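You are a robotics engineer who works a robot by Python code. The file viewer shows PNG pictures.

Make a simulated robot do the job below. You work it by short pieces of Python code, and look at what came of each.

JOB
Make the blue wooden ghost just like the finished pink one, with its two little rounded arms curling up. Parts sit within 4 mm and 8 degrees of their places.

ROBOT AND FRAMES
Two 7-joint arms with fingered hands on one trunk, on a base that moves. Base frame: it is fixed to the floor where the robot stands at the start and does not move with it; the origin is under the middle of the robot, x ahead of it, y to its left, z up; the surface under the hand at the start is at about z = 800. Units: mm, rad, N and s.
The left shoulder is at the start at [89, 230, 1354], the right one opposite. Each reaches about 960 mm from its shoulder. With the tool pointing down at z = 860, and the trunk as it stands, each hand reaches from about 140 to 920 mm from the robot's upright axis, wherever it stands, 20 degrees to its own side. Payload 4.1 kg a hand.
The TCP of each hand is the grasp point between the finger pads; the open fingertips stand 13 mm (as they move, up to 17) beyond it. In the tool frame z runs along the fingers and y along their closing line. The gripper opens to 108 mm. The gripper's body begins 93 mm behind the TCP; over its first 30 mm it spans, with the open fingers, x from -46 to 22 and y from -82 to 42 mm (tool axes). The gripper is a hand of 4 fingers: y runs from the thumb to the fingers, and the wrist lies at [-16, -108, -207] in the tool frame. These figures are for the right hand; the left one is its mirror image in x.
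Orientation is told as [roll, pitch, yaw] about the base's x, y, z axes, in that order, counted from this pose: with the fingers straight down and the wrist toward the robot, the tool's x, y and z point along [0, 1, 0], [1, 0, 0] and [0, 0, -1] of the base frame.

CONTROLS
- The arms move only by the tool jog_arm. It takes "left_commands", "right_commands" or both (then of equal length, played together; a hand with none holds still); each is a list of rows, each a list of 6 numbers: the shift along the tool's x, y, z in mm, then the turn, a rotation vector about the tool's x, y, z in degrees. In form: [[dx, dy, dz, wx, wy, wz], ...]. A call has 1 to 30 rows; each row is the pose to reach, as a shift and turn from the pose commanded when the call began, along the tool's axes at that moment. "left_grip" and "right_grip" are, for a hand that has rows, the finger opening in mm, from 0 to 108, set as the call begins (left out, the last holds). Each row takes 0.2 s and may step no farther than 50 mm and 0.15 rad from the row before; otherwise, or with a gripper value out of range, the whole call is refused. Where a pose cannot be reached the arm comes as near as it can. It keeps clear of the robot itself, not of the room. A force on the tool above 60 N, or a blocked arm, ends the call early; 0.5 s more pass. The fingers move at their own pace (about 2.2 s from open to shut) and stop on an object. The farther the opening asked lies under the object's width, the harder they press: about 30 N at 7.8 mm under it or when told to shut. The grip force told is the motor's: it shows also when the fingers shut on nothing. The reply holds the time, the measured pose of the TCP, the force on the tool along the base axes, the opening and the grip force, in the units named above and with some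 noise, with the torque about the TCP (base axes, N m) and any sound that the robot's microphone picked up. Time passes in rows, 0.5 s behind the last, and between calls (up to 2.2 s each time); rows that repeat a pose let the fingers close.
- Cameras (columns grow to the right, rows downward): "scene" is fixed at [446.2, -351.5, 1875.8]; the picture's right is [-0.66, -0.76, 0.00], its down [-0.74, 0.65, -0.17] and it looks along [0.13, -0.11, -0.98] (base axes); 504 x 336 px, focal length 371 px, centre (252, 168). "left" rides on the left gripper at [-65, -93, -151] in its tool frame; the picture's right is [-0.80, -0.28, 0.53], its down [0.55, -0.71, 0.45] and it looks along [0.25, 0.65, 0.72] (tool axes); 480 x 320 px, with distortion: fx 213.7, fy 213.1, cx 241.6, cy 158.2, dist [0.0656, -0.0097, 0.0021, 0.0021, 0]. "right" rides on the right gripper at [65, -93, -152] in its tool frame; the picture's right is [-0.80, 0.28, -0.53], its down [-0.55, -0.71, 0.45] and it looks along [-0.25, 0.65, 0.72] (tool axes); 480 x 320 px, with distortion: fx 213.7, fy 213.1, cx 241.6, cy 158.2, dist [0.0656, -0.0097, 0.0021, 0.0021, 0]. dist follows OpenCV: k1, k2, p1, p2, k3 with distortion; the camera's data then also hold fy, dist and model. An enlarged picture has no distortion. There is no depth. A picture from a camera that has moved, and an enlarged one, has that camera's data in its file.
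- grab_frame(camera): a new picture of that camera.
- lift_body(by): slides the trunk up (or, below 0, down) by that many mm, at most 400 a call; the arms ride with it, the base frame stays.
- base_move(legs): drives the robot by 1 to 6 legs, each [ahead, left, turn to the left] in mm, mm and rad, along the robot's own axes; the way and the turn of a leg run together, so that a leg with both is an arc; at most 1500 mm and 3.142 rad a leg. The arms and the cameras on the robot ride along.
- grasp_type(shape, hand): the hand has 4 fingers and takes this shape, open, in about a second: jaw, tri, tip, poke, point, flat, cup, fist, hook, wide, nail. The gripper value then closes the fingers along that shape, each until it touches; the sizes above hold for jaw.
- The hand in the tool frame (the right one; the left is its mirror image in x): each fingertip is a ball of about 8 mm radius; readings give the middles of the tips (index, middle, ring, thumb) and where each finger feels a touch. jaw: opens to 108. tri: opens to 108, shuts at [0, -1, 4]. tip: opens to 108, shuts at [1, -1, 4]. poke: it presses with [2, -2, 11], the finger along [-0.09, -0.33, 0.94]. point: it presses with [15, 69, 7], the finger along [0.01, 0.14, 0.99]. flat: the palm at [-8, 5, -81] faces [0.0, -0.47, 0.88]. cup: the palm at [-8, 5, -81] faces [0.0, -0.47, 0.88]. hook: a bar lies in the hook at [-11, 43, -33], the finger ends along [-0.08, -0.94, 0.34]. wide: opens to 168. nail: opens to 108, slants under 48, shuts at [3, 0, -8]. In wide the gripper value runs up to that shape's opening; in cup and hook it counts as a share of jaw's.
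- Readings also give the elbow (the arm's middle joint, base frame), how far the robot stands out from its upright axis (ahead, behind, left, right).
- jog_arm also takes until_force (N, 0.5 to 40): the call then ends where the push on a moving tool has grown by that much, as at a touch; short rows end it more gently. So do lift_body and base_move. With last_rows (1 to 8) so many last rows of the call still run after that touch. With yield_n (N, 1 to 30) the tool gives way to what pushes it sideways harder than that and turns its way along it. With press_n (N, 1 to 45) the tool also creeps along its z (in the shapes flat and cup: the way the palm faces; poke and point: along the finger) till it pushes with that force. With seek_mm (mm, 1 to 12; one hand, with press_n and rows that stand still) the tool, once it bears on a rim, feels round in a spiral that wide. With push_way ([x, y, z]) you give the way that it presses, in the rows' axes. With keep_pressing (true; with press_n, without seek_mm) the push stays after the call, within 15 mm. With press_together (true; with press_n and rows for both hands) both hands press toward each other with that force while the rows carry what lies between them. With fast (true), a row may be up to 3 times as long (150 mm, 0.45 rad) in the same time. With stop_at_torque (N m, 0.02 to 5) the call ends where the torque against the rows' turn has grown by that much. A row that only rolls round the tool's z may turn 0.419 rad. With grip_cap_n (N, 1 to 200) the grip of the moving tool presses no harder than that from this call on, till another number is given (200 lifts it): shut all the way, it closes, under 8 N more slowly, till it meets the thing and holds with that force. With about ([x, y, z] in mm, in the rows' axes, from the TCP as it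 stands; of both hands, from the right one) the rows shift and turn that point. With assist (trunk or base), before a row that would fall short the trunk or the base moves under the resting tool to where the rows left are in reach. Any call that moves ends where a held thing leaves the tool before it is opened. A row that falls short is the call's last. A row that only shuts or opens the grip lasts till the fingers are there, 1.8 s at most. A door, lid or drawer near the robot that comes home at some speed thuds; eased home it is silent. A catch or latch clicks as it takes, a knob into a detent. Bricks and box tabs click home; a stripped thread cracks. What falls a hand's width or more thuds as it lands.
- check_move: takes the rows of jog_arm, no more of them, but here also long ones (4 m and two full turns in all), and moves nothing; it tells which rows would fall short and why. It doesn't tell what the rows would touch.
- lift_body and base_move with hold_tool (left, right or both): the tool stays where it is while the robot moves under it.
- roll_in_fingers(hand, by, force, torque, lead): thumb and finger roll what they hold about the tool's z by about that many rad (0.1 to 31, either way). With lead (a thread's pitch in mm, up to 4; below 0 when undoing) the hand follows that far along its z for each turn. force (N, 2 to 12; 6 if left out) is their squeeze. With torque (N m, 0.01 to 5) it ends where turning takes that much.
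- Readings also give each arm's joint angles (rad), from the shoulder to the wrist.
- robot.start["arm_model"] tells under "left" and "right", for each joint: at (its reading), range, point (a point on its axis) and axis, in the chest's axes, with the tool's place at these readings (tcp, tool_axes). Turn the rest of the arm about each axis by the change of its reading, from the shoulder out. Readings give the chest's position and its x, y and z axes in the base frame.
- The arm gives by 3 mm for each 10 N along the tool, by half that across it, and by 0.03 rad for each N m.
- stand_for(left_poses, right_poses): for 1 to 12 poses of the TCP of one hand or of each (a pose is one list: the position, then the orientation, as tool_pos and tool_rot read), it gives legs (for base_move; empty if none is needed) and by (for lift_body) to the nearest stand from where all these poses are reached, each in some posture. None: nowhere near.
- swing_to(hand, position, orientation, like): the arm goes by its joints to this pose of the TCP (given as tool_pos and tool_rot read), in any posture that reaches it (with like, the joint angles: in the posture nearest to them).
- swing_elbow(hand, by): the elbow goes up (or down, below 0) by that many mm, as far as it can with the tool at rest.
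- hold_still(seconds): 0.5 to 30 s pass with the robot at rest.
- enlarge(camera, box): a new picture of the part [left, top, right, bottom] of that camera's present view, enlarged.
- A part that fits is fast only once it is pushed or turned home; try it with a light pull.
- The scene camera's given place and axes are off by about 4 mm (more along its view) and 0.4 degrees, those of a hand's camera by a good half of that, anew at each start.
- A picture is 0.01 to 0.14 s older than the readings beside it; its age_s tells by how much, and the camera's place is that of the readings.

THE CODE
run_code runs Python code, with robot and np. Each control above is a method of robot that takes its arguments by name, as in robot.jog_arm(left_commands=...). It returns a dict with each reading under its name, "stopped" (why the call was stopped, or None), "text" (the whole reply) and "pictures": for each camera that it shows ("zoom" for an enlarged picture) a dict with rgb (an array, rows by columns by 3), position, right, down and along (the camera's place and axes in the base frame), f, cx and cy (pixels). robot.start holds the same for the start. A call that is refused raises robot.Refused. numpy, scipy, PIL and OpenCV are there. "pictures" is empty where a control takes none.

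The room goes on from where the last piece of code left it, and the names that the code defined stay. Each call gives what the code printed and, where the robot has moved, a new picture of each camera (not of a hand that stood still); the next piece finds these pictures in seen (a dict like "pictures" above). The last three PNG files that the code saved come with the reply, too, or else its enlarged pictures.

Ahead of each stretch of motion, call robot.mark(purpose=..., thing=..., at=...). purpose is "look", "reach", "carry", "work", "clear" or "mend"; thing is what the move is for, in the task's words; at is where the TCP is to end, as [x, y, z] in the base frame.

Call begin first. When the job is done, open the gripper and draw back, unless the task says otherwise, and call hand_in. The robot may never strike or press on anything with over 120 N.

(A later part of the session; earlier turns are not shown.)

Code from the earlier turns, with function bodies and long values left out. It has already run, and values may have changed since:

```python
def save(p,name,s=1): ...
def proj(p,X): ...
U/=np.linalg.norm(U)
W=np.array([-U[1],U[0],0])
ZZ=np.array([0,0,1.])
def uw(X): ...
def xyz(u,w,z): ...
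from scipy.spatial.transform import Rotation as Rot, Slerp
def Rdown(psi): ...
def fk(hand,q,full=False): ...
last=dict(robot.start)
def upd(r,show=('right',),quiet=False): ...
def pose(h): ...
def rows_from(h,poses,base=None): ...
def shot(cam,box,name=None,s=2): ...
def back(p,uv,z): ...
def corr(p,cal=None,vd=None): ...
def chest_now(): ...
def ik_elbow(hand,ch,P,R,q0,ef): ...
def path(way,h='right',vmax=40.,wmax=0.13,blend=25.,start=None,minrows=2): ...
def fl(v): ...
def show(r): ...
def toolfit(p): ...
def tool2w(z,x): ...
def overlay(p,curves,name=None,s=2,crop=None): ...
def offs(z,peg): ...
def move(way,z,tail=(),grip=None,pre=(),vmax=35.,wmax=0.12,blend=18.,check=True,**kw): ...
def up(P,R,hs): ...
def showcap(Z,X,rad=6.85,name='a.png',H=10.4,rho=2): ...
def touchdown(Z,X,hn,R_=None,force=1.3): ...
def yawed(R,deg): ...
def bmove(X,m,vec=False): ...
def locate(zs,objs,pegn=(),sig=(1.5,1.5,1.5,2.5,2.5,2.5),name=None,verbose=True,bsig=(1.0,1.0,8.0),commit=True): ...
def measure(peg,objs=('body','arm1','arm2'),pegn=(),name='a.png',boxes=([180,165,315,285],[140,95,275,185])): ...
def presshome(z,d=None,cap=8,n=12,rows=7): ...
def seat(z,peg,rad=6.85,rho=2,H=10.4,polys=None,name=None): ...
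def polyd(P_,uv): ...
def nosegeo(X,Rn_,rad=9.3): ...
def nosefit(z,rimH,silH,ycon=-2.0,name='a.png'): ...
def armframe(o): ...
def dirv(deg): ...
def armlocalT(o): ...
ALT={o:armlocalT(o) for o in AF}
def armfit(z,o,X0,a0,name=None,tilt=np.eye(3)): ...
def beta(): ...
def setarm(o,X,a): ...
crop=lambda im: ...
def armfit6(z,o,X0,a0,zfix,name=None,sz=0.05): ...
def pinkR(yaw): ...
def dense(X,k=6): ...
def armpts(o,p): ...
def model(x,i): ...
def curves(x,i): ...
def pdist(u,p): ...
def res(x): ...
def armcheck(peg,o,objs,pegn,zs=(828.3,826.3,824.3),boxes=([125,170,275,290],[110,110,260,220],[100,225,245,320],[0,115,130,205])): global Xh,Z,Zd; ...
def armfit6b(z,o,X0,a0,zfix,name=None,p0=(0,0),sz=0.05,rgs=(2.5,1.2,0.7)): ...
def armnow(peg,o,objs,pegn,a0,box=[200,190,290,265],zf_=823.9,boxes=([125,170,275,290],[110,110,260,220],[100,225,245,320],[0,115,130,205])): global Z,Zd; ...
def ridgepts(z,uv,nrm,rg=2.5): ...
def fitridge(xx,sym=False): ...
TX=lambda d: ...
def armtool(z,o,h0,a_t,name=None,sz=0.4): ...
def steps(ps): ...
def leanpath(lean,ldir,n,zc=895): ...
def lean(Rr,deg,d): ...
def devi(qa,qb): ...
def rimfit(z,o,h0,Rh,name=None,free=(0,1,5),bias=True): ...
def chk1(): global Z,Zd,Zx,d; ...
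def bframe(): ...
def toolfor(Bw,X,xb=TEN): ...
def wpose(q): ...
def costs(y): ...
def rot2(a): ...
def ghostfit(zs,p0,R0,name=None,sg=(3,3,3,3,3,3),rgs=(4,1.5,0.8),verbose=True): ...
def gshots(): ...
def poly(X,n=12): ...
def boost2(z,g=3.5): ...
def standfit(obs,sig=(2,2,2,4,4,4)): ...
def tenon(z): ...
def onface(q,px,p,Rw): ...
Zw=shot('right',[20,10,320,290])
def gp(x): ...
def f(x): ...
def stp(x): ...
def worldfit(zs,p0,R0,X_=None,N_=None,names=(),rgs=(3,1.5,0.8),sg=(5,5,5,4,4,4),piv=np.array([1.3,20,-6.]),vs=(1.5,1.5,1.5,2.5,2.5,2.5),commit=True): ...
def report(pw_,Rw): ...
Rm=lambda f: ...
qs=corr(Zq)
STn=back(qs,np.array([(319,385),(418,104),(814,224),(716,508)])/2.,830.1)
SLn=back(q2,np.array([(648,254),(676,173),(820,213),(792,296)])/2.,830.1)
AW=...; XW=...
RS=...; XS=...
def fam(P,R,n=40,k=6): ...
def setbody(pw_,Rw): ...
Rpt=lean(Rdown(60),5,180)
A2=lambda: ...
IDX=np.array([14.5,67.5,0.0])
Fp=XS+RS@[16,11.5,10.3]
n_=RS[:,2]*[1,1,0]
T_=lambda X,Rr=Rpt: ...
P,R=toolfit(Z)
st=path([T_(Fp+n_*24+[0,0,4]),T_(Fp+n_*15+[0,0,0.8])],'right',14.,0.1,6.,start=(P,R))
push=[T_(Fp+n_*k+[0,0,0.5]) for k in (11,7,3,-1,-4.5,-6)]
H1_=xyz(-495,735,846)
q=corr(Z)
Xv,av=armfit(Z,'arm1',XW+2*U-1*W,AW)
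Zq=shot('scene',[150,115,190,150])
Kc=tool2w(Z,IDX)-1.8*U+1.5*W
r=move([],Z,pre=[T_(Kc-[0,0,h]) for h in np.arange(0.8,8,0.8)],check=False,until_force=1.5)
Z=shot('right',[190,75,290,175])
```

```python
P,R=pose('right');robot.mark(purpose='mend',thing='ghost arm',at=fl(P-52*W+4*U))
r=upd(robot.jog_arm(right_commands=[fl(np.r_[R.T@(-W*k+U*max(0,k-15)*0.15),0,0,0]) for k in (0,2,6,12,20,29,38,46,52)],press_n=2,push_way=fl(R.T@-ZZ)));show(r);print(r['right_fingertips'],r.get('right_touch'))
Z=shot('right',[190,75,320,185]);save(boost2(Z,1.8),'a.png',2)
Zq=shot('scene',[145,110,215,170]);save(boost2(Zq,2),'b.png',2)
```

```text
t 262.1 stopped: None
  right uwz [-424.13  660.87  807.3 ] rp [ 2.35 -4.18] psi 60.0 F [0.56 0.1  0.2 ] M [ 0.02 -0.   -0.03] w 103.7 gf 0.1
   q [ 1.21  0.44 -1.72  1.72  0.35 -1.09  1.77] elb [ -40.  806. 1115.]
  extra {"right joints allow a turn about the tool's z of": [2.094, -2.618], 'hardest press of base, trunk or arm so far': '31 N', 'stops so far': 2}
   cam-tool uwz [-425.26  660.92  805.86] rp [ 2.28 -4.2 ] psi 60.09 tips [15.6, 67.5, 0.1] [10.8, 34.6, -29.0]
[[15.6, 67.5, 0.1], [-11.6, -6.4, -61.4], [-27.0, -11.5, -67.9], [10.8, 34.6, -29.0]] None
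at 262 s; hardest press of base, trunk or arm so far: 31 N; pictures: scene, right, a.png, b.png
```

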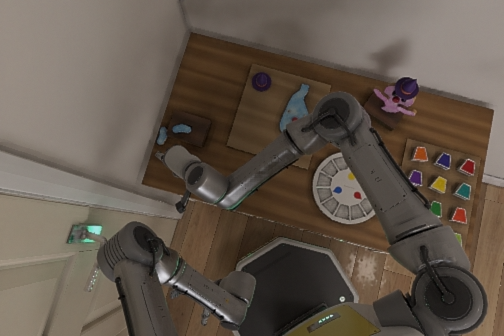

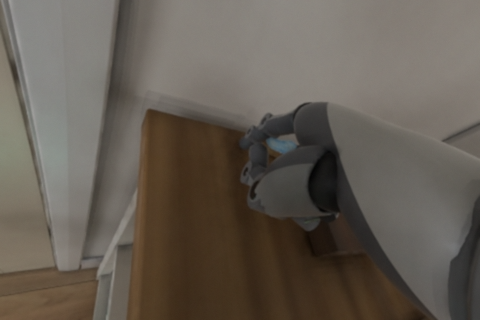

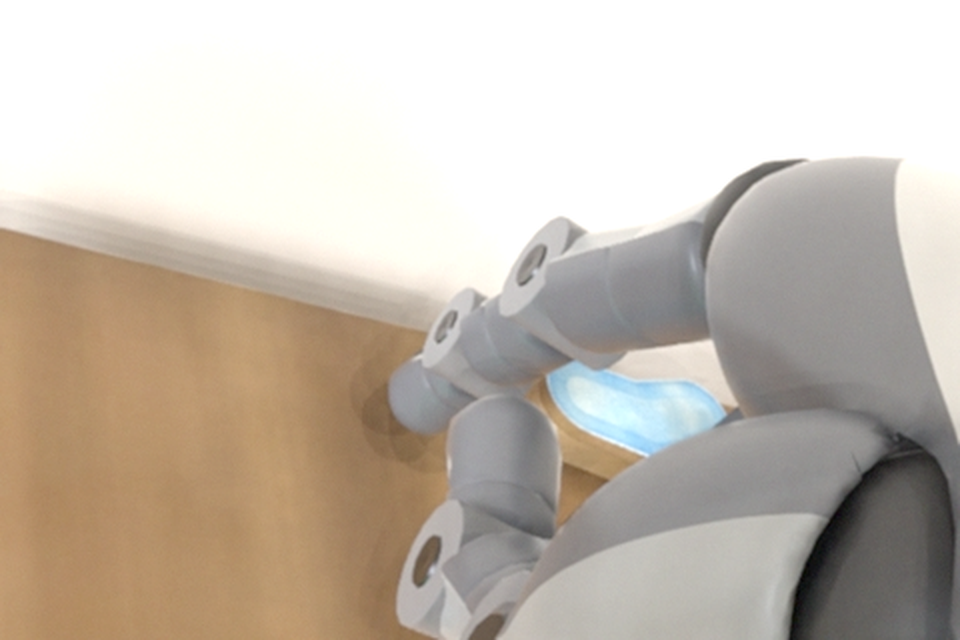

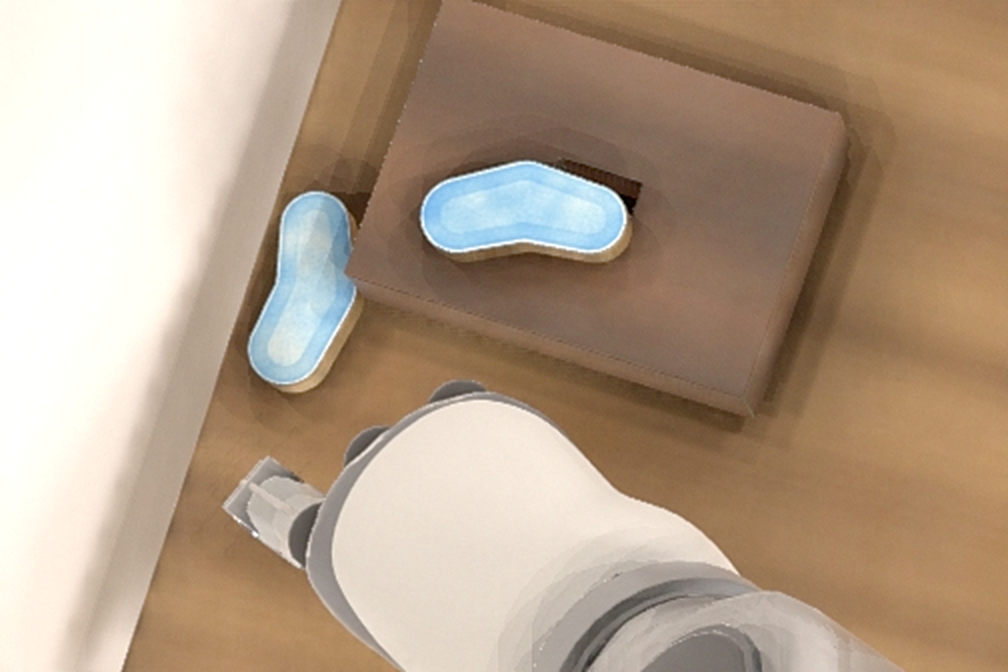

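```python
ZT=800.0
XW,AW=armfit(Zq,'arm1',np.r_[XW[:2],ZT]+xyz(-1.5,-1.5,0)-xyz(0,0,0),AW);print(uw(XW),AW,'tip centre',uw(XW+33.9*dirv(AW)))
X2s,a2s=armfit(Zq,'arm2',xyz(-455,770,830.1),12,'a.png');print(uw(X2s),a2s)
print('table edge',uw(back(qs,np.array([(350,0),(240,340),(133,670)])/2.,ZT)).round(1).tolist())
Rb=lean(lean(Rdown(12),19,180),12,270);IDX=np.array([15.2,67.6,0.0]);ch=chest_now()
HP={'thumb':[10.8,34.6,-29],'thumbk':[8,5,-33],'mid':[-11.6,-6.4,-61],'midk':[-10,25,-50],'ringk':[-28,22,-52],'idxk1':[16,68,-20],'idxk2':[16,62,-48],'palm+':[26,60,-110],'cam':[65,-93,-152],'wr':[-16,-108,-207]}
for tip in ((-502,788,809.5),(-495,725,809.5)):
    Pe=xyz(*tip)-Rb@IDX;print({k:uw(Pe+Rb@np.array(v,float)).round().tolist() for k,v in HP.items()})
ps=[T_(xyz(-490,690,850)),T_(xyz(-500,788,850),Rb),T_(xyz(-502,788,809.5),Rb),T_(xyz(-495,725,809.5),Rb)]
print(robot.check_move(right_commands=rows_from('right',ps))['text'])
```

```text
armfit n 135 median mm 0.02 shift [-0.13 -2.53] turn 1.4
[-498.7   725.68  800.  ] 93.94916080932742 tip centre [-501.04  759.5   800.  ]
armfit n 108 median mm 0.01 shift [-1.25 -4.53] turn 1.0
[-456.25  765.47  830.1 ] 12.957409771930276
table edge [[-515.2, 856.6, 800.0], [-516.2, 757.9, 800.0], [-517.2, 664.7, 800.0]]
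{'thumb': [-482.0, 762.0, 839.0], 'thumbk': [-472.0, 735.0, 846.0], 'mid': [-443.0, 732.0, 867.0], 'midk': [-454.0, 760.0, 853.0], 'ringk': [-436.0, 760.0, 849.0], 'idxk1': [-496.0, 792.0, 828.0], 'idxk2': [-486.0, 792.0, 855.0], 'palm+': [-475.0, 801.0, 916.0], 'cam': [-467.0, 655.0, 990.0], 'wr': [-371.0, 662.0, 1014.0]}
{'thumb': [-475.0, 699.0, 839.0], 'thumbk': [-465.0, 672.0, 846.0], 'mid': [-436.0, 669.0, 867.0], 'midk': [-447.0, 697.0, 853.0], 'ringk': [-429.0, 697.0, 849.0], 'idxk1': [-489.0, 729.0, 828.0], 'idxk2': [-479.0, 729.0, 855.0], 'palm+': [-468.0, 738.0, 916.0], 'cam': [-460.0, 592.0, 990.0], 'wr': [-364.0, 599.0, 1014.0]}
every row is in reach
right fingertips at the last pose, as now bent (base frame): [[819.0, -317.0, 809.0], [739.0, -303.0, 866.0], [724.0, -313.0, 868.0], [789.0, -307.0, 839.0]]
at 262 s; hardest press of base, trunk or arm so far: 31 N; pictures: scene, a.png
```

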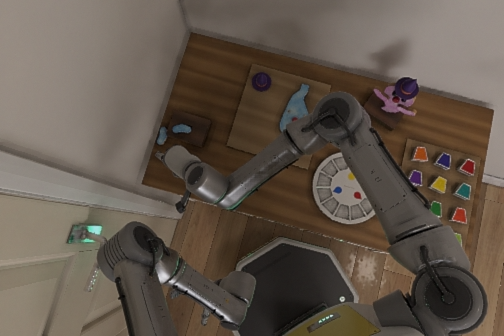

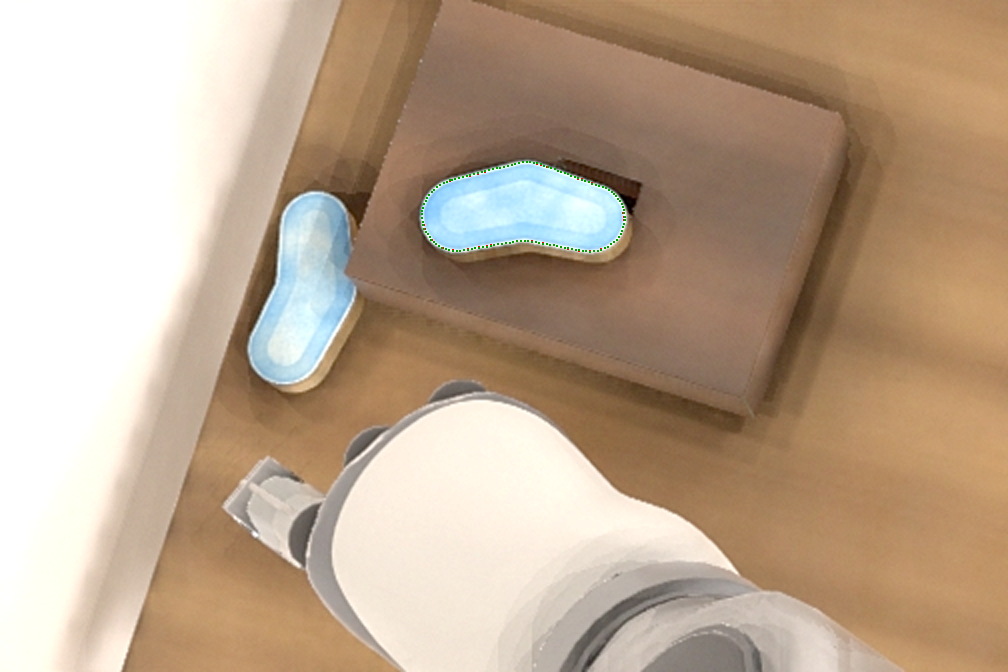

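```python
HP.update(midk=[-10,18,-36],ringk=[-28,16,-37],thumbk=[8,8,-28],thumbk2=[5,-25,-45],cam=[65,-93,-152],camx=[88,-93,-152])
Rb=lean(lean(Rdown(12),38,282),15,180)
for tip in ((-503,788,809.5),(-495,725,809.5)):
    Pe=xyz(*tip)-Rb@IDX;print({k:uw(Pe+Rb@np.array(v,float)).round().tolist() for k,v in HP.items()})
ps=[T_(xyz(-490,690,850)),T_(xyz(-500,788,850),Rb),T_(xyz(-502,788,809.5),Rb),T_(xyz(-495,725,809.5),Rb)]
print(robot.check_move(right_commands=rows_from('right',ps))['text'])
qn=np.array(last['right_joint angles'])
for p_,r_ in ps[1:]:
    q_,e=ik_elbow('right',ch,p_,r_,qn,lambda el,q:np.r_[(el[2]-1170)*0.01]);print(q_.round(2),e,uw(fk('right',q_,True)[2][3]@ch[1].T+ch[0]).round())
```

```text
{'thumb': [-486.0, 781.0, 850.0], 'thumbk': [-475.0, 760.0, 863.0], 'mid': [-449.0, 773.0, 892.0], 'midk': [-461.0, 777.0, 859.0], 'ringk': [-443.0, 779.0, 856.0], 'idxk1': [-502.0, 800.0, 825.0], 'idxk2': [-498.0, 812.0, 851.0], 'palm+': [-502.0, 846.0, 904.0], 'cam': [-487.0, 745.0, 1032.0], 'wr': [-401.0, 784.0, 1063.0], 'thumbk2': [-460.0, 746.0, 894.0], 'camx': [-509.0, 741.0, 1037.0]}
{'thumb': [-478.0, 718.0, 850.0], 'thumbk': [-467.0, 697.0, 863.0], 'mid': [-441.0, 710.0, 892.0], 'midk': [-453.0, 714.0, 859.0], 'ringk': [-435.0, 716.0, 856.0], 'idxk1': [-494.0, 737.0, 825.0], 'idxk2': [-490.0, 749.0, 851.0], 'palm+': [-494.0, 783.0, 904.0], 'cam': [-479.0, 682.0, 1032.0], 'wr': [-393.0, 721.0, 1063.0], 'thumbk2': [-452.0, 683.0, 894.0], 'camx': [-501.0, 678.0, 1037.0]}
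every row is in reach
right fingertips at the last pose, as now bent (base frame): [[819.0, -317.0, 810.0], [766.0, -335.0, 892.0], [755.0, -348.0, 896.0], [802.0, -321.0, 849.0]]
[ 1.33  0.46 -1.4   1.34  1.35 -1.12  1.75] 3.410605131648481e-13 [ -62.  810. 1170.]
[ 1.35  0.42 -1.54  1.27  1.4  -0.98  1.75] 1.5006912523326108e-13 [ -73.  801. 1170.]
[ 1.36  0.42 -1.57  1.44  1.3  -1.    1.96] 2.2737367544323206e-13 [ -76.  799. 1170.]
at 262 s; hardest press of base, trunk or arm so far: 31 N; pictures: scene
```

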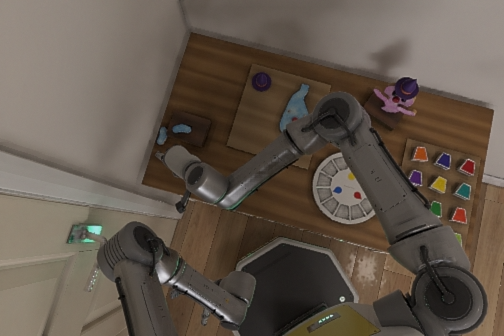

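```python
Rb=lean(lean(Rdown(12),40,282),17,180)
P,R=toolfit(Z);Rm=lambda f:Slerp([0,1],Rot.from_matrix(np.array([R,Rb])))(f).as_matrix()
way=[T_(xyz(-484,690,842),Rm(0.12)),T_(xyz(-474,735,862),Rm(0.55)),T_(xyz(-486,780,856),Rm(0.95)),T_(xyz(-500,790,842),Rb)]
ps=path(way,'right',26.,0.12,14.,start=(P,R));print(len(ps),'min u',min(uw(p_+r_@np.array(v,float))[0] for p_,r_ in ps for v in HP.values()))
robot.mark(purpose='mend',thing='ghost arm',at=fl(T_(xyz(-502,788,809.5),Rb)[0]))
r=move([],Z,pre=ps+[T_(xyz(-501,790,840),Rb)]);print(r['right_fingertips'],r.get('right_touch'))
Z=shot('right',[170,70,330,210]);q=corr(Z);print(uw(tool2w(Z,IDX)))
A1=lambda:ALT['arm1'][0][::2]@np.array([dirv(AW),dirv(AW+90),ZZ])+XW
overlay(boost2(Z,1.8),[proj(q,poly(STn,25)),(proj(q,A1()),(255,0,0))],'a.png',2)
Zq=shot('scene',[145,95,215,155]);save(boost2(Zq,2),'b.png',2)
```

```text
12 min u -498.9610984938465
t 264.9 stopped: None
  right uwz [-462.17  743.31  874.8 ] rp [20.57 34.61] psi 24.3 F [-0.23 -0.69  0.4 ] M [-0.01 -0.01  0.03] w 103.7 gf 0.1
   q [ 1.27  0.47 -1.34  1.35  1.31 -1.11  1.73] elb [ -46.  819. 1151.]
  extra {"right joints allow a turn about the tool's z of": [0.873, -1.745], 'hardest press of base, trunk or arm so far': '31 N', 'stops so far': 2}
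   cam-tool uwz [-463.    744.54  874.21] rp [20.59 34.53] psi 24.34 tips [15.6, 67.5, 0.1] [10.8, 34.6, -29.0]
[[15.6, 67.5, 0.1], [-11.6, -6.4, -61.4], [-27.0, -11.5, -67.9], [10.8, 34.6, -29.0]] None
[-500.16  792.18  840.3 ]
at 265 s; hardest press of base, trunk or arm so far: 31 N; pictures: scene, right, a.png, b.png
```

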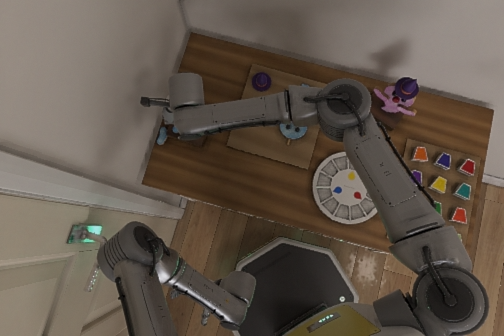

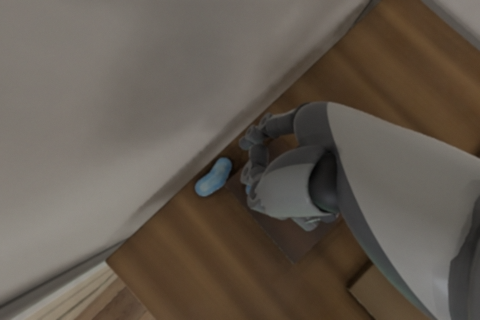

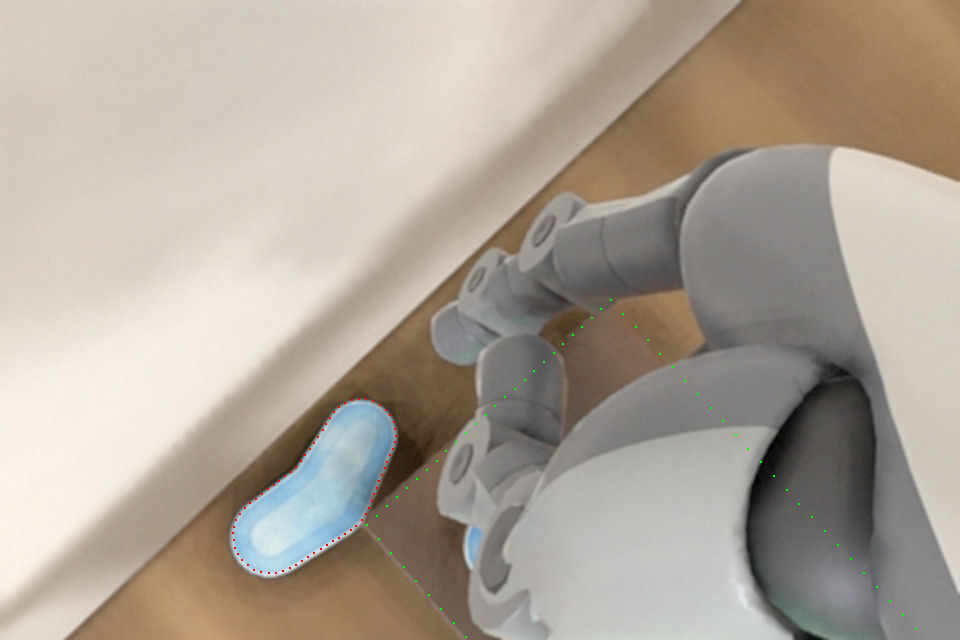

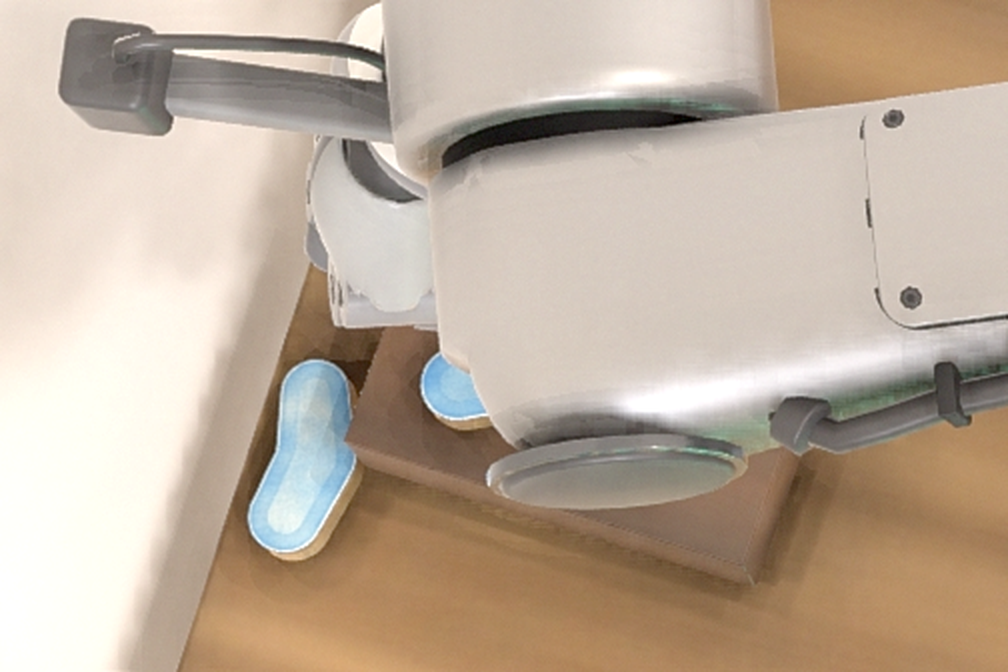

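```python
pre=[T_(xyz(-502,w_,z_),Rb) for w_,z_ in ((789,835),(788,828),(787,821),(786,815),(784,811.5),(781,810),(777,809.5),(772,809.5),(767,809.5),(762,809.5),(757,809.5),(752,809.5),(747,809.5),(742,809.5),(738,809.5))]
r=move([],Z,pre=pre,until_force=3);print(r['right_fingertips'],r.get('right_touch'))
Z=shot('right',[170,70,330,210]);q=corr(Z);print(uw(tool2w(Z,IDX)))
overlay(boost2(Z,1.8),[proj(q,poly(STn,25)),(proj(q,A1()),(255,0,0))],'a.png',2)
Zq=shot('scene',[145,105,215,165]);save(boost2(Zq,2),'b.png',2)
```

```text
t 268.6 stopped: None
  right uwz [-463.96  687.83  844.8 ] rp [20.45 34.49] psi 24.6 F [ 1.02 -0.46  1.  ] M [ 0.02  0.03 -0.01] w 103.7 gf 0.0
   q [ 1.24  0.41 -1.39  1.42  1.22 -1.08  1.86] elb [ -57.  802. 1134.]
  extra {"right joints allow a turn about the tool's z of": [0.873, -1.047], 'hardest press of base, trunk or arm so far': '31 N', 'stops so far': 2}
   cam-tool uwz [-464.33  687.87  846.01] rp [20.6  34.51] psi 24.84 tips [15.6, 67.5, 0.1] [10.8, 34.6, -29.0]
[[15.6, 67.5, 0.1], [-11.6, -6.4, -61.4], [-27.0, -11.5, -67.9], [10.8, 34.6, -29.0]] None
[-501.91  735.19  812.12]
at 269 s; hardest press of base, trunk or arm so far: 31 N; pictures: scene, right, a.png, b.png
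```

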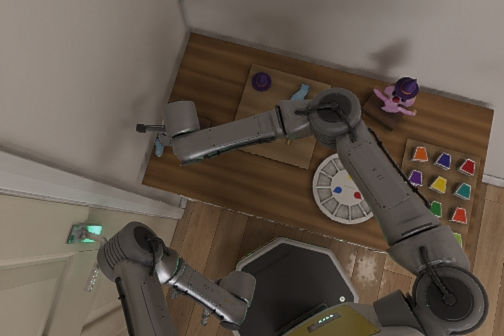

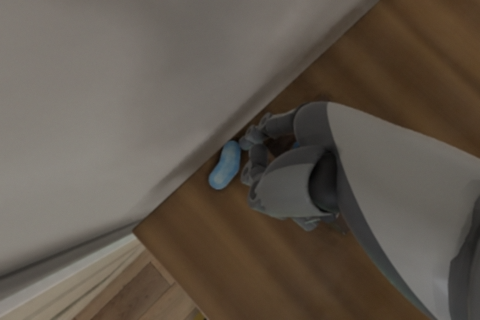

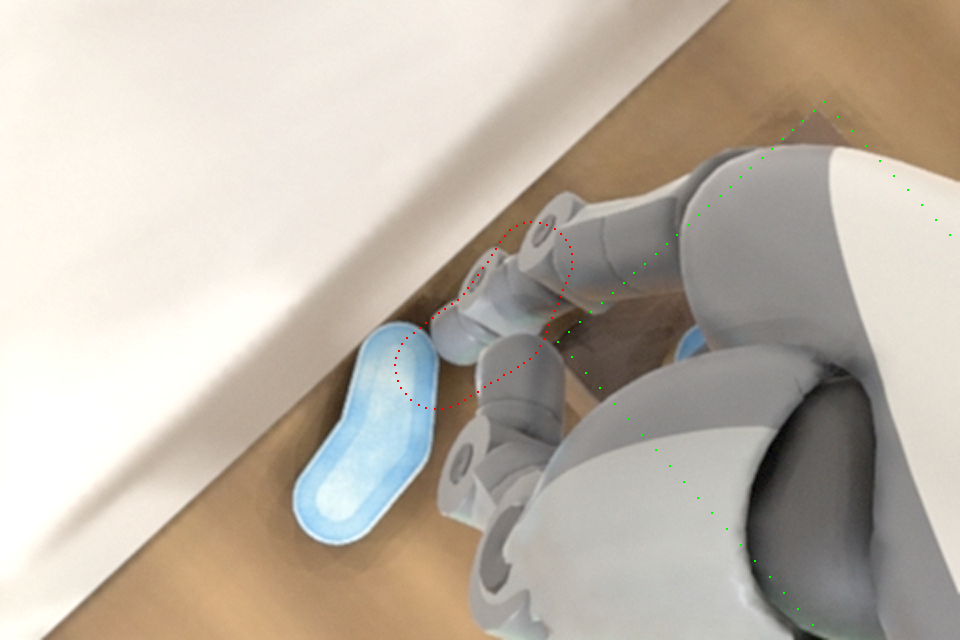

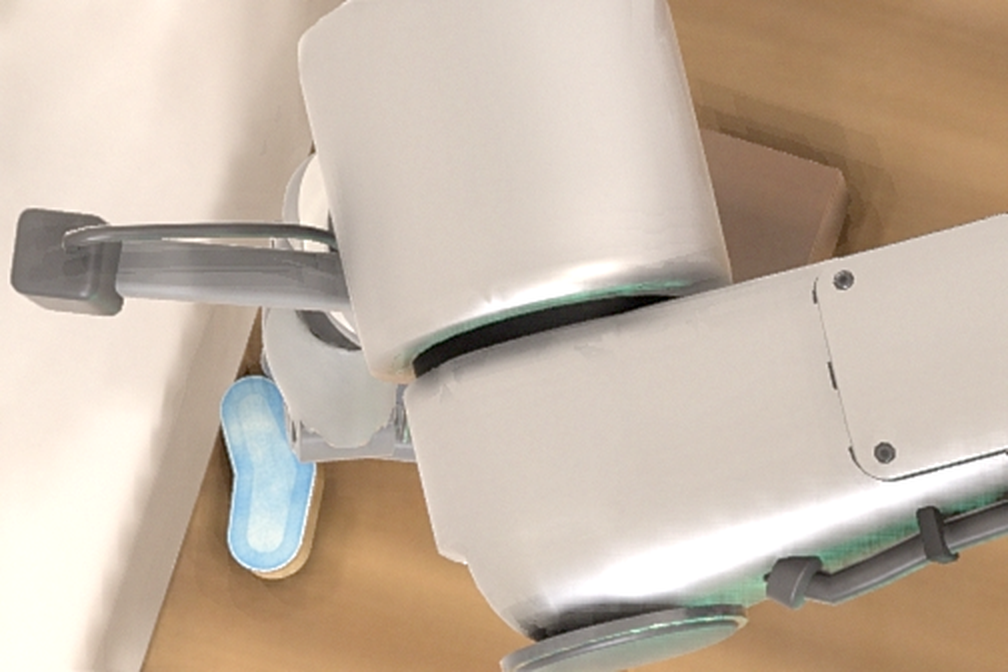

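```python
XW,AW=armfit(Zq,'arm1',xyz(-493,688,ZT),113);print(uw(XW),AW,'tip centre',uw(XW+33.9*dirv(AW)));print(uw(armfit(Z,'arm1',XW,AW)[0]))
Zc1=shot('scene',[160,0,220,50]);save(boost2(Zc1,1.2),'a.png',2)
Zc2=shot('right',[0,0,480,320]);save(boost2(Zc2,1.6),'b.png',2)
save(boost2(Zw,1.3),'c.png',2)
```

```text
armfit n 114 median mm 0.02 shift [-0.58  2.59] turn -0.8
[-493.58  690.59  800.  ] 112.18263874497129 tip centre [-506.38  721.98  800.  ]
armfit n 126 median mm 0.07 shift [ 0.73 -2.46] turn -0.1
[-492.85  688.14  800.  ]
at 269 s; hardest press of base, trunk or arm so far: 31 N; pictures: a.png, b.png, c.png
```

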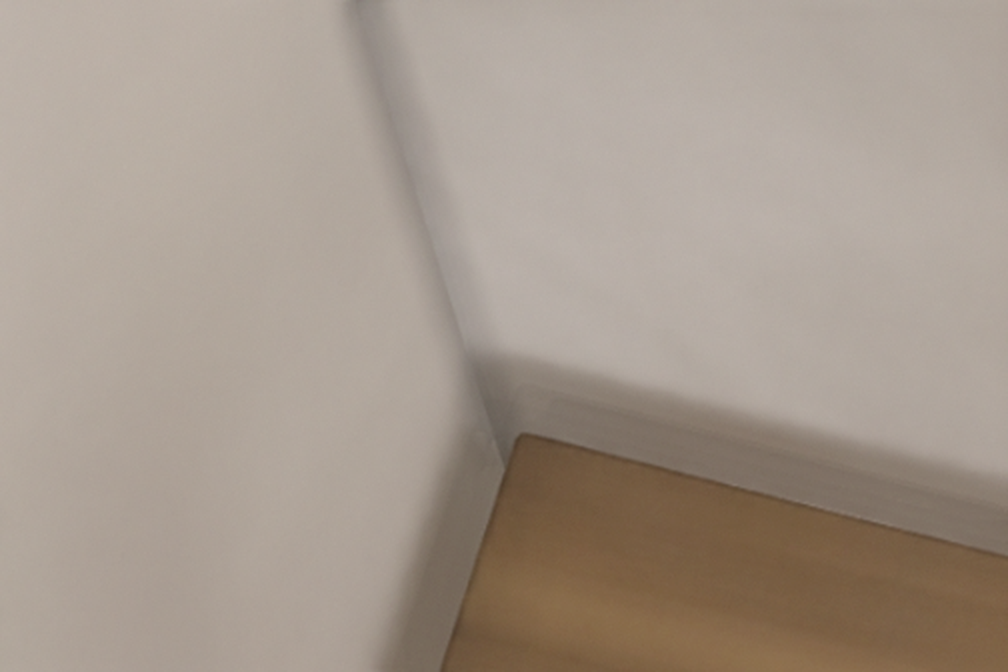

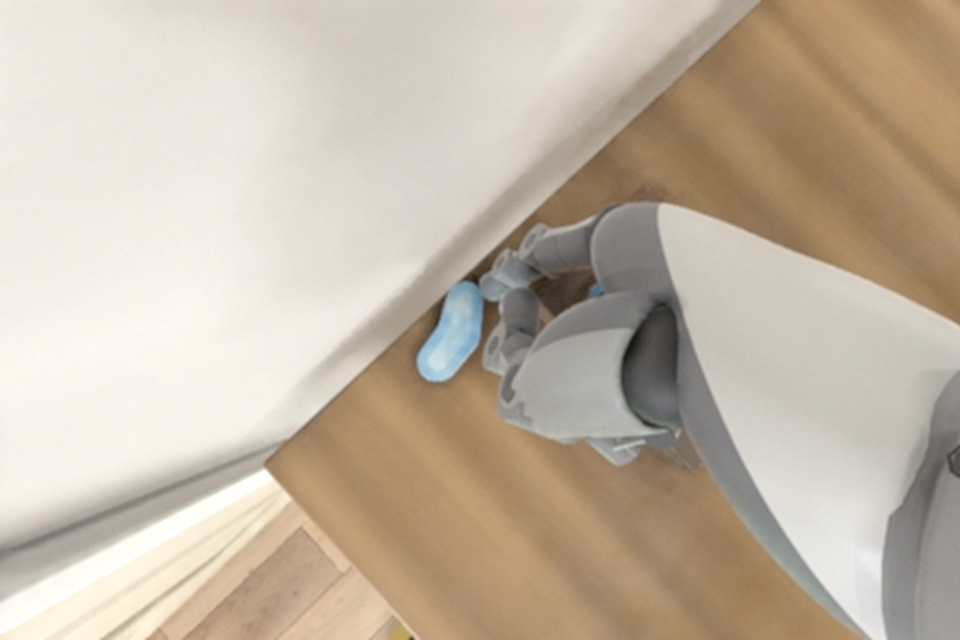

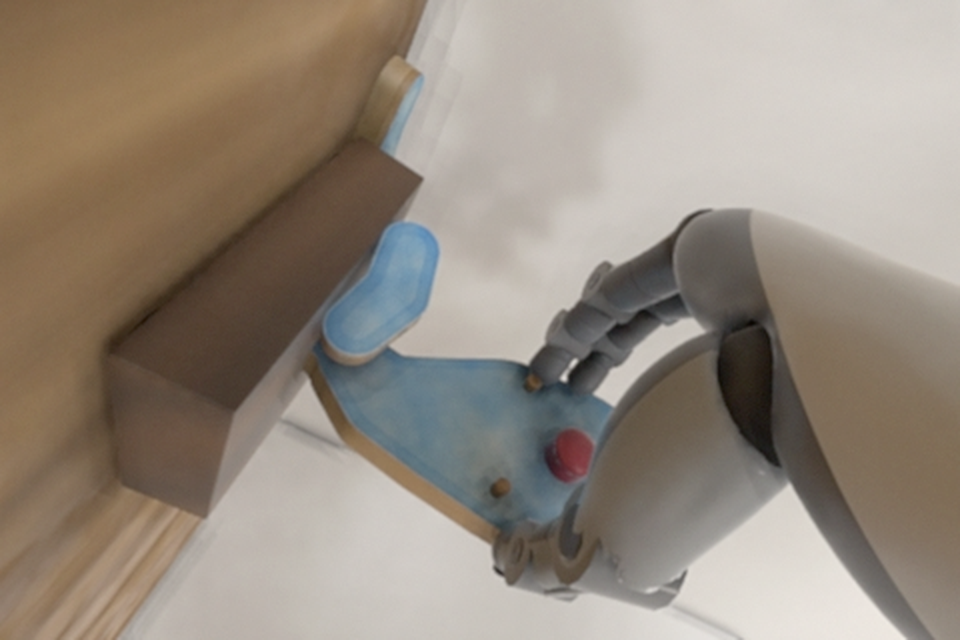

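```python
def vline(obs):
    A=[];b=[]
    for q,px in obs:
        o=uw(q['position']);p=np.array(px)/2.;d=np.array(q['along'])+np.array(q['right'])*(p[0]-q['cx'])/q['f']+np.array(q['down'])*(p[1]-q['cy'])/q['f'];d=uw(d)[:2];d/=np.linalg.norm(d);n=np.array([d[1],-d[0]]);A.append(n);b.append(n@o[:2])
    x=np.linalg.lstsq(np.array(A),np.array(b),rcond=None)[0];return x,np.array(A)@x-b
qc=corr(Zc1);qw=corr(Zw)
print(vline([(qc,(357,15)),(qc,(440,265)),(qc,(497,450)),(qw,(285,421)),(qw,(680,605))]))
print('table corner',uw(back(qc,np.array([(521,432)])/2.,ZT)),uw(back(corr(Zc2),np.array([(263,464),(760,3)])/2.,ZT)))
```

```text
(array([-533.78, 1111.81]), array([ 0.06, -0.42,  0.21, -2.58,  2.73]))
table corner [[-511.1  1088.41  800.  ]] [[-517.98  587.9   800.  ]
 [-512.68  968.64  800.  ]]
at 269 s; hardest press of base, trunk or arm so far: 31 N; pictures: none, as the robot has not moved
```

```python
O1=ALT['arm1'][0][:,:2];N1=ALT['arm1'][1][:,:2];cm=np.array([16.0,-2.3])
O1d=dense(ALT['arm1'][0],4)[:,:2];N1d=dense(ALT['arm1'][1],4)[:,:2];N1d/=np.linalg.norm(N1d,axis=1)[:,None]
def simpush(h,a,pathf,mu=0.7,rho=15.,rf=7.8):
    th=np.radians(a);Rr=lambda t:np.array([[np.cos(t),-np.sin(t)],[np.sin(t),np.cos(t)]]);c=np.array(h)+Rr(th)@cm;mn=0
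    for f0,f1 in zip(pathf,pathf[1:]):
        X=(O1d-cm)@Rr(th).T+c;d=np.linalg.norm(X-f1,axis=1);i=d.argmin();mn=min(mn,X[:,0].min())
        if d[i]>rf: continue
        n=(X[i]-f1)/d[i];t=np.array([-n[1],n[0]]);r_=X[i]-c;v=f1-f0;pen=rf-d[i]
        M=np.eye(2)+np.outer([-r_[1],r_[0]],[-r_[1],r_[0]])/rho**2
        v=v+n*(pen-v@n);F=np.linalg.solve(M,v)
        if F@n<=0 or abs(F@t)>mu*(F@n): F=n+mu*np.sign(F@t)*t;F*=pen/(n@M@F)
        c=c+F;th+=np.cross(r_,F)/rho**2
    return (c-Rr(th)@cm).round(1),round(np.degrees(th),1),round(mn,1)
def fine(pts,ds=0.25):
    pts=np.array(pts,float);s=np.r_[0,np.cumsum(np.linalg.norm(np.diff(pts,axis=0),axis=1))];t=np.arange(0,s[-1],ds);return np.c_[np.interp(t,s,pts[:,0]),np.interp(t,s,pts[:,1])]
for mu in (0.3,0.7): print('last',simpush([-498.7,725.7],93.9,fine([(-501.5,780),(-501.5,736)]),mu))
h_=np.array([-493.0,688.6]);tc=h_+33.9*np.array([np.cos(np.radians(112.2)),np.sin(np.radians(112.2))]);print(tc)
d2=lambda a:np.array([np.cos(np.radians(a)),np.sin(np.radians(a))])
for a0,a1,a2_ in ((-58,-58,-45),(-55,-55,-45),(-52,-52,-45)):
    print(a0,a1,a2_)
    for off in (-1.5,0,1.5):
        s0=tc-22*d2(a0)+off*d2(a0+90);pts=[s0,s0+28*d2(a1),s0+28*d2(a1)+17*d2(a2_)]
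        print('  ',off,[simpush(h_,112.2,fine(pts),mu) for mu in (0.3,0.7)])
```

```text
last (array([-487.5,  687.6]), np.float64(109.1), np.float64(-510.0))
last (array([-487.5,  687.6]), np.float64(109.1), np.float64(-510.0))
[-505.81  719.99]
-58 -58 -45
   -1.5 [(array([-474.3,  655.3]), np.float64(104.7), np.float64(-514.9)), (array([-474.3,  655.3]), np.float64(104.7), np.float64(-514.9))]
   0 [(array([-476.9,  654.6]), np.float64(101.1), np.float64(-514.9)), (array([-476.9,  654.6]), np.float64(101.1), np.float64(-514.9))]
   1.5 [(array([-478.8,  654.4]), np.float64(98.5), np.float64(-514.9)), (array([-478.8,  654.4]), np.float64(98.5), np.float64(-514.9))]
-55 -55 -45
   -1.5 [(array([-474.2,  655.6]), np.float64(103.3), np.float64(-514.9)), (array([-474.2,  655.6]), np.float64(103.3), np.float64(-514.9))]
   0 [(array([-476.6,  655. ]), np.float64(100.0), np.float64(-514.9)), (array([-476.6,  655. ]), np.float64(100.0), np.float64(-514.9))]
   1.5 [(array([-479.2,  654.7]), np.float64(96.6), np.float64(-514.9)), (array([-479.2,  654.7]), np.float64(96.6), np.float64(-514.9))]
-52 -52 -45
   -1.5 [(array([-474.9,  655.7]), np.float64(100.8), np.float64(-514.9)), (array([-474.9,  655.7]), np.float64(100.8), np.float64(-514.9))]
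   0 [(array([-477.3,  655.2]), np.float64(97.6), np.float64(-514.9)), (array([-477.3,  655.2]), np.float64(97.6), np.float64(-514.9))]
   1.5 [(array([-479.6,  655.1]), np.float64(94.7), np.float64(-514.9)), (array([-479.6,  655.1]), np.float64(94.7), np.float64(-514.9))]
at 269 s; hardest press of base, trunk or arm so far: 31 N; pictures: none, as the robot has not moved
```

```python
for a0,a1,a2_ in ((-60,-70,-60),(-62,-72,-65),(-60,-76,-62),(-58,-80,-60)):
    print(a0,a1,a2_)
    for off in (-1.5,0,1.5):
        s0=tc-21*d2(a0)+off*d2(a0+90);pts=[s0,s0+20*d2(a1),s0+20*d2(a1)+17*d2(a2_)]
        print('  ',off,[simpush(h_,112.2,fine(pts),mu) for mu in (0.4,)],s0.round(1),pts[-1].round(1))
```

```text
-60 -70 -60
   -1.5 [(array([-472.1,  663.3]), np.float64(123.3), np.float64(-514.9))] [-517.6  737.4] [-502.3  703.9]
   0 [(array([-473.3,  662.2]), np.float64(121.1), np.float64(-514.9))] [-516.3  738.2] [-501.   704.7]
   1.5 [(array([-475.,  661.]), np.float64(118.3), np.float64(-514.9))] [-515.   738.9] [-499.7  705.4]
-62 -72 -65
   -1.5 [(array([-471.9,  664.1]), np.float64(126.6), np.float64(-514.9))] [-517.   737.8] [-503.6  703.4]
   0 [(array([-473.1,  662.9]), np.float64(124.5), np.float64(-514.9))] [-515.7  738.5] [-502.3  704.1]
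   1.5 [(array([-474.2,  661.9]), np.float64(122.5), np.float64(-514.9))] [-514.3  739.2] [-501.   704.8]
-60 -76 -62
   -1.5 [(array([-470.7,  665.6]), np.float64(129.3), np.float64(-514.9))] [-517.6  737.4] [-504.8  703. ]
   0 [(array([-471.6,  664.3]), np.float64(127.3), np.float64(-514.9))] [-516.3  738.2] [-503.5  703.8]
   1.5 [(array([-472.8,  663.1]), np.float64(125.1), np.float64(-514.9))] [-515.   738.9] [-502.2  704.5]
-58 -80 -60
   -1.5 [(array([-469.9,  667.8]), np.float64(132.4), np.float64(-514.9))] [-518.2  737. ] [-506.2  702.6]
   0 [(array([-470.8,  666.3]), np.float64(130.2), np.float64(-514.9))] [-516.9  737.8] [-505.   703.4]
   1.5 [(array([-471.9,  664.9]), np.float64(128.0), np.float64(-514.9))] [-515.7  738.6] [-503.7  704.2]
at 269 s; hardest press of base, trunk or arm so far: 31 N; pictures: none, as the robot has not moved
```

```python
s0=tc-21*d2(-60)-0.5*d2(30);pts=np.array([s0,s0+20*d2(-76),s0+20*d2(-76)+17*d2(-62)]);leg=fine(pts,5.3)[1:].tolist()+[pts[-1].tolist()]
pre=[T_(xyz(u_,w_,z_),Rb) for u_,w_,z_ in ((-504,739,811.5),(-510,742,810.5),(-516,741,810),(*s0,810))]+[T_(xyz(u_,w_,810),Rb) for u_,w_ in leg]
r=move([],Z,pre=pre,until_force=3);print(r['right_fingertips'],r.get('right_touch'))
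Z=shot('right',[170,70,330,210]);q=corr(Z);print(uw(tool2w(Z,IDX)))
XW,AW=armfit(Z,'arm1',xyz(-471,665,ZT),128,'a.png');print(uw(XW),AW)
```

```text
t 272.1 stopped: None
  right uwz [-467.06  655.84  843.9 ] rp [20.05 34.61] psi 23.8 F [-0.03  0.14  1.3 ] M [0.13 0.1  0.04] w 103.7 gf 0.1
   q [ 1.25  0.39 -1.41  1.46  1.18 -1.1   1.96] elb [ -67.  792. 1131.]
  extra {'right_touch': [[12.4, 73.4, 5.4], None, None, None], "right joints allow a turn about the tool's z of": [1.047, -1.047], 'hardest press of base, trunk or arm so far': '31 N', 'stops so far': 2}
   cam-tool uwz [-466.14  655.35  843.66] rp [20.02 34.45] psi 24.05 tips [15.6, 67.5, 0.1] [10.8, 34.6, -29.0]
[[15.6, 67.5, 0.1], [-11.6, -6.4, -61.4], [-27.0, -11.5, -67.9], [10.8, 34.6, -29.0]] [[12.4, 73.4, 5.4], None, None, None]
[-503.11  703.12  809.71]
armfit n 33 median mm 0.08 shift [-7.67  1.91] turn -23.9
[-478.67  666.91  800.  ] 104.06893105076722
at 272 s; hardest press of base, trunk or arm so far: 31 N; pictures: scene, right, a.png
```

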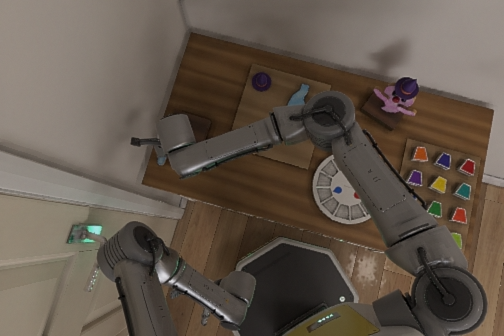

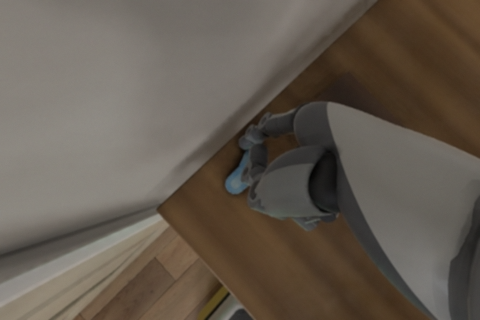

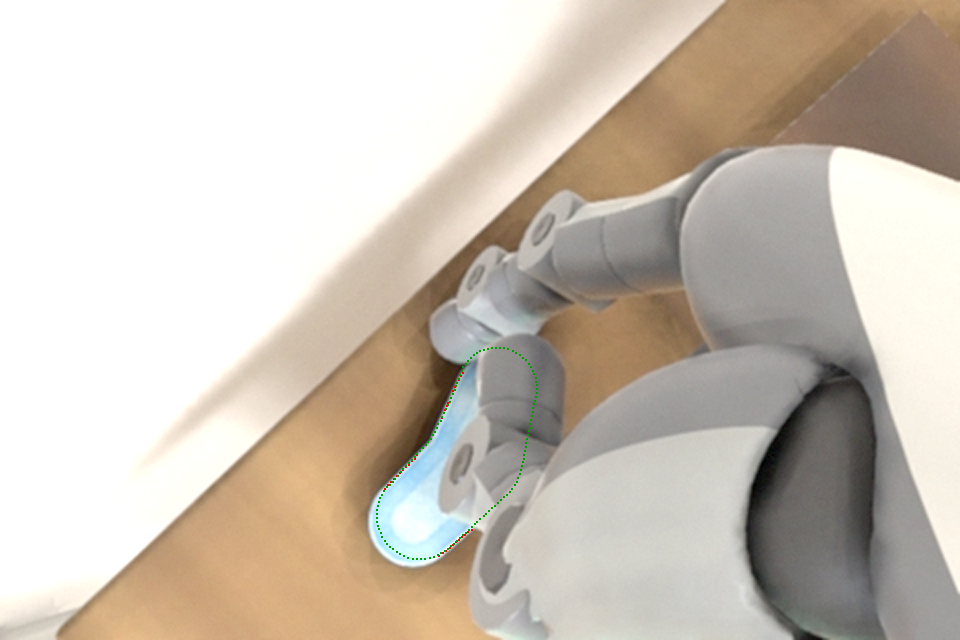

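```python
XW,AW=armfit(Z,'arm1',xyz(-478.5,665,ZT),104,'a.png');XW,AW=armfit(Z,'arm1',XW,AW,'a.png');print(uw(XW),AW)
for mu in (0.05,0.2,0.4):
    for rf in (7.8,9.5): print(mu,rf,simpush(h_,112.2,fine(pts+[0.4,-0.5]),mu,rf=rf))
h2_=uw(XW)[:2]
def trial(p):
    e,a1,l1,a2,l2=p;s0=h2_+e*d2(AW)+20*d2(AW+90);return np.array([s0,s0+l1*d2(a1),s0+l1*d2(a1)+l2*d2(a2)])
res_=[]
for e in (8,11,14,16):
    for a1 in (0,12,24):
        for a2 in (0,15,30):
            pt=trial((e,a1,22,a2,22));o=[simpush(h2_,AW,fine(pt+off,0.5),mu) for mu,off in ((0.1,[0,1.5]),(0.1,[0,-1.5]),(0.5,[0,0]))]
            print(e,a1,a2,[(x[0].round().tolist(),round(x[1])) for x in o])
```

```text
armfit n 64 median mm 0.06 shift [-0.28 -0.25] turn -1.8
armfit n 63 median mm 0.06 shift [-0. -0.] turn 0.0
[-478.78  664.75  800.  ] 102.24385712782819
0.05 7.8 (array([-489.5,  681.4]), np.float64(87.3), np.float64(-514.9))
0.05 9.5 (array([-488.6,  679.1]), np.float64(85.0), np.float64(-514.9))
0.2 7.8 (array([-470.9,  664.1]), np.float64(128.3), np.float64(-514.9))
0.2 9.5 (array([-470.1,  662.5]), np.float64(128.8), np.float64(-514.9))
0.4 7.8 (array([-470.9,  664.2]), np.float64(128.4), np.float64(-514.9))
0.4 9.5 (array([-470.1,  662.5]), np.float64(128.9), np.float64(-514.9))
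8 0 0 [([-444.0, 683.0], 159), ([-448.0, 682.0], 161), ([-443.0, 681.0], 165)]
8 0 15 [([-441.0, 686.0], 161), ([-446.0, 686.0], 166), ([-440.0, 686.0], 167)]
8 0 30 [([-439.0, 688.0], 157), ([-443.0, 690.0], 167), ([-440.0, 689.0], 164)]
8 12 0 [([-440.0, 683.0], 152), ([-444.0, 684.0], 159), ([-441.0, 684.0], 162)]
8 12 15 [([-436.0, 685.0], 149), ([-441.0, 688.0], 161), ([-438.0, 688.0], 162)]
8 12 30 [([-437.0, 685.0], 139), ([-439.0, 690.0], 157), ([-440.0, 692.0], 156)]
8 24 0 [([-437.0, 678.0], 135), ([-440.0, 682.0], 148), ([-439.0, 684.0], 153)]
8 24 15 [([-438.0, 678.0], 124), ([-437.0, 684.0], 144), ([-438.0, 688.0], 150)]
8 24 30 [([-442.0, 680.0], 112), ([-439.0, 684.0], 132), ([-440.0, 691.0], 141)]
11 0 0 [([-440.0, 681.0], 151), ([-444.0, 682.0], 158), ([-439.0, 680.0], 159)]
11 0 15 [([-437.0, 683.0], 148), ([-441.0, 686.0], 160), ([-437.0, 684.0], 158)]
11 0 30 [([-438.0, 683.0], 138), ([-440.0, 688.0], 156), ([-438.0, 687.0], 150)]
11 12 0 [([-436.0, 679.0], 140), ([-440.0, 683.0], 151), ([-436.0, 682.0], 153)]
11 12 15 [([-436.0, 679.0], 130), ([-437.0, 684.0], 148), ([-436.0, 685.0], 148)]
11 12 30 [([-440.0, 680.0], 116), ([-438.0, 685.0], 138), ([-438.0, 688.0], 139)]
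11 24 0 [([-439.0, 673.0], 116), ([-438.0, 678.0], 134), ([-437.0, 680.0], 139)]
11 24 15 [([-442.0, 674.0], 103), ([-439.0, 678.0], 121), ([-438.0, 683.0], 131)]
11 24 30 [([-447.0, 676.0], 90), ([-442.0, 679.0], 110), ([-442.0, 686.0], 120)]
14 0 0 [([-437.0, 677.0], 139), ([-440.0, 681.0], 150), ([-436.0, 677.0], 146)]
14 0 15 [([-437.0, 677.0], 129), ([-437.0, 682.0], 148), ([-436.0, 679.0], 137)]
14 0 30 [([-440.0, 678.0], 117), ([-438.0, 683.0], 138), ([-439.0, 682.0], 130)]
14 12 0 [([-438.0, 672.0], 117), ([-437.0, 678.0], 138), ([-436.0, 676.0], 134)]
14 12 15 [([-441.0, 674.0], 105), ([-437.0, 679.0], 128), ([-437.0, 679.0], 126)]
14 12 30 [([-446.0, 675.0], 92), ([-441.0, 679.0], 116), ([-441.0, 682.0], 117)]
14 24 0 [([-444.0, 669.0], 96), ([-439.0, 672.0], 115), ([-438.0, 676.0], 120)]
14 24 15 [([-448.0, 672.0], 83), ([-442.0, 674.0], 102), ([-440.0, 679.0], 113)]
14 24 30 [([-454.0, 673.0], 74), ([-448.0, 675.0], 89), ([-445.0, 682.0], 101)]
16 0 0 [([-437.0, 672.0], 124), ([-438.0, 678.0], 143), ([-436.0, 673.0], 130)]
16 0 15 [([-439.0, 673.0], 111), ([-437.0, 679.0], 136), ([-438.0, 674.0], 120)]
16 0 30 [([-444.0, 674.0], 99), ([-440.0, 679.0], 122), ([-441.0, 678.0], 114)]
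16 12 0 [([-440.0, 669.0], 102), ([-437.0, 674.0], 125), ([-438.0, 671.0], 115)]
16 12 15 [([-444.0, 671.0], 90), ([-439.0, 674.0], 111), ([-440.0, 675.0], 108)]
16 12 30 [([-450.0, 672.0], 78), ([-444.0, 676.0], 99), ([-444.0, 679.0], 100)]
16 24 0 [([-448.0, 668.0], 82), ([-443.0, 670.0], 100), ([-443.0, 671.0], 101)]
16 24 15 [([-454.0, 671.0], 68), ([-446.0, 672.0], 89), ([-446.0, 675.0], 92)]
16 24 30 [([-459.0, 671.0], 64), ([-452.0, 673.0], 78), ([-452.0, 677.0], 80)]
at 272 s; hardest press of base, trunk or arm so far: 31 N; pictures: a.png
```

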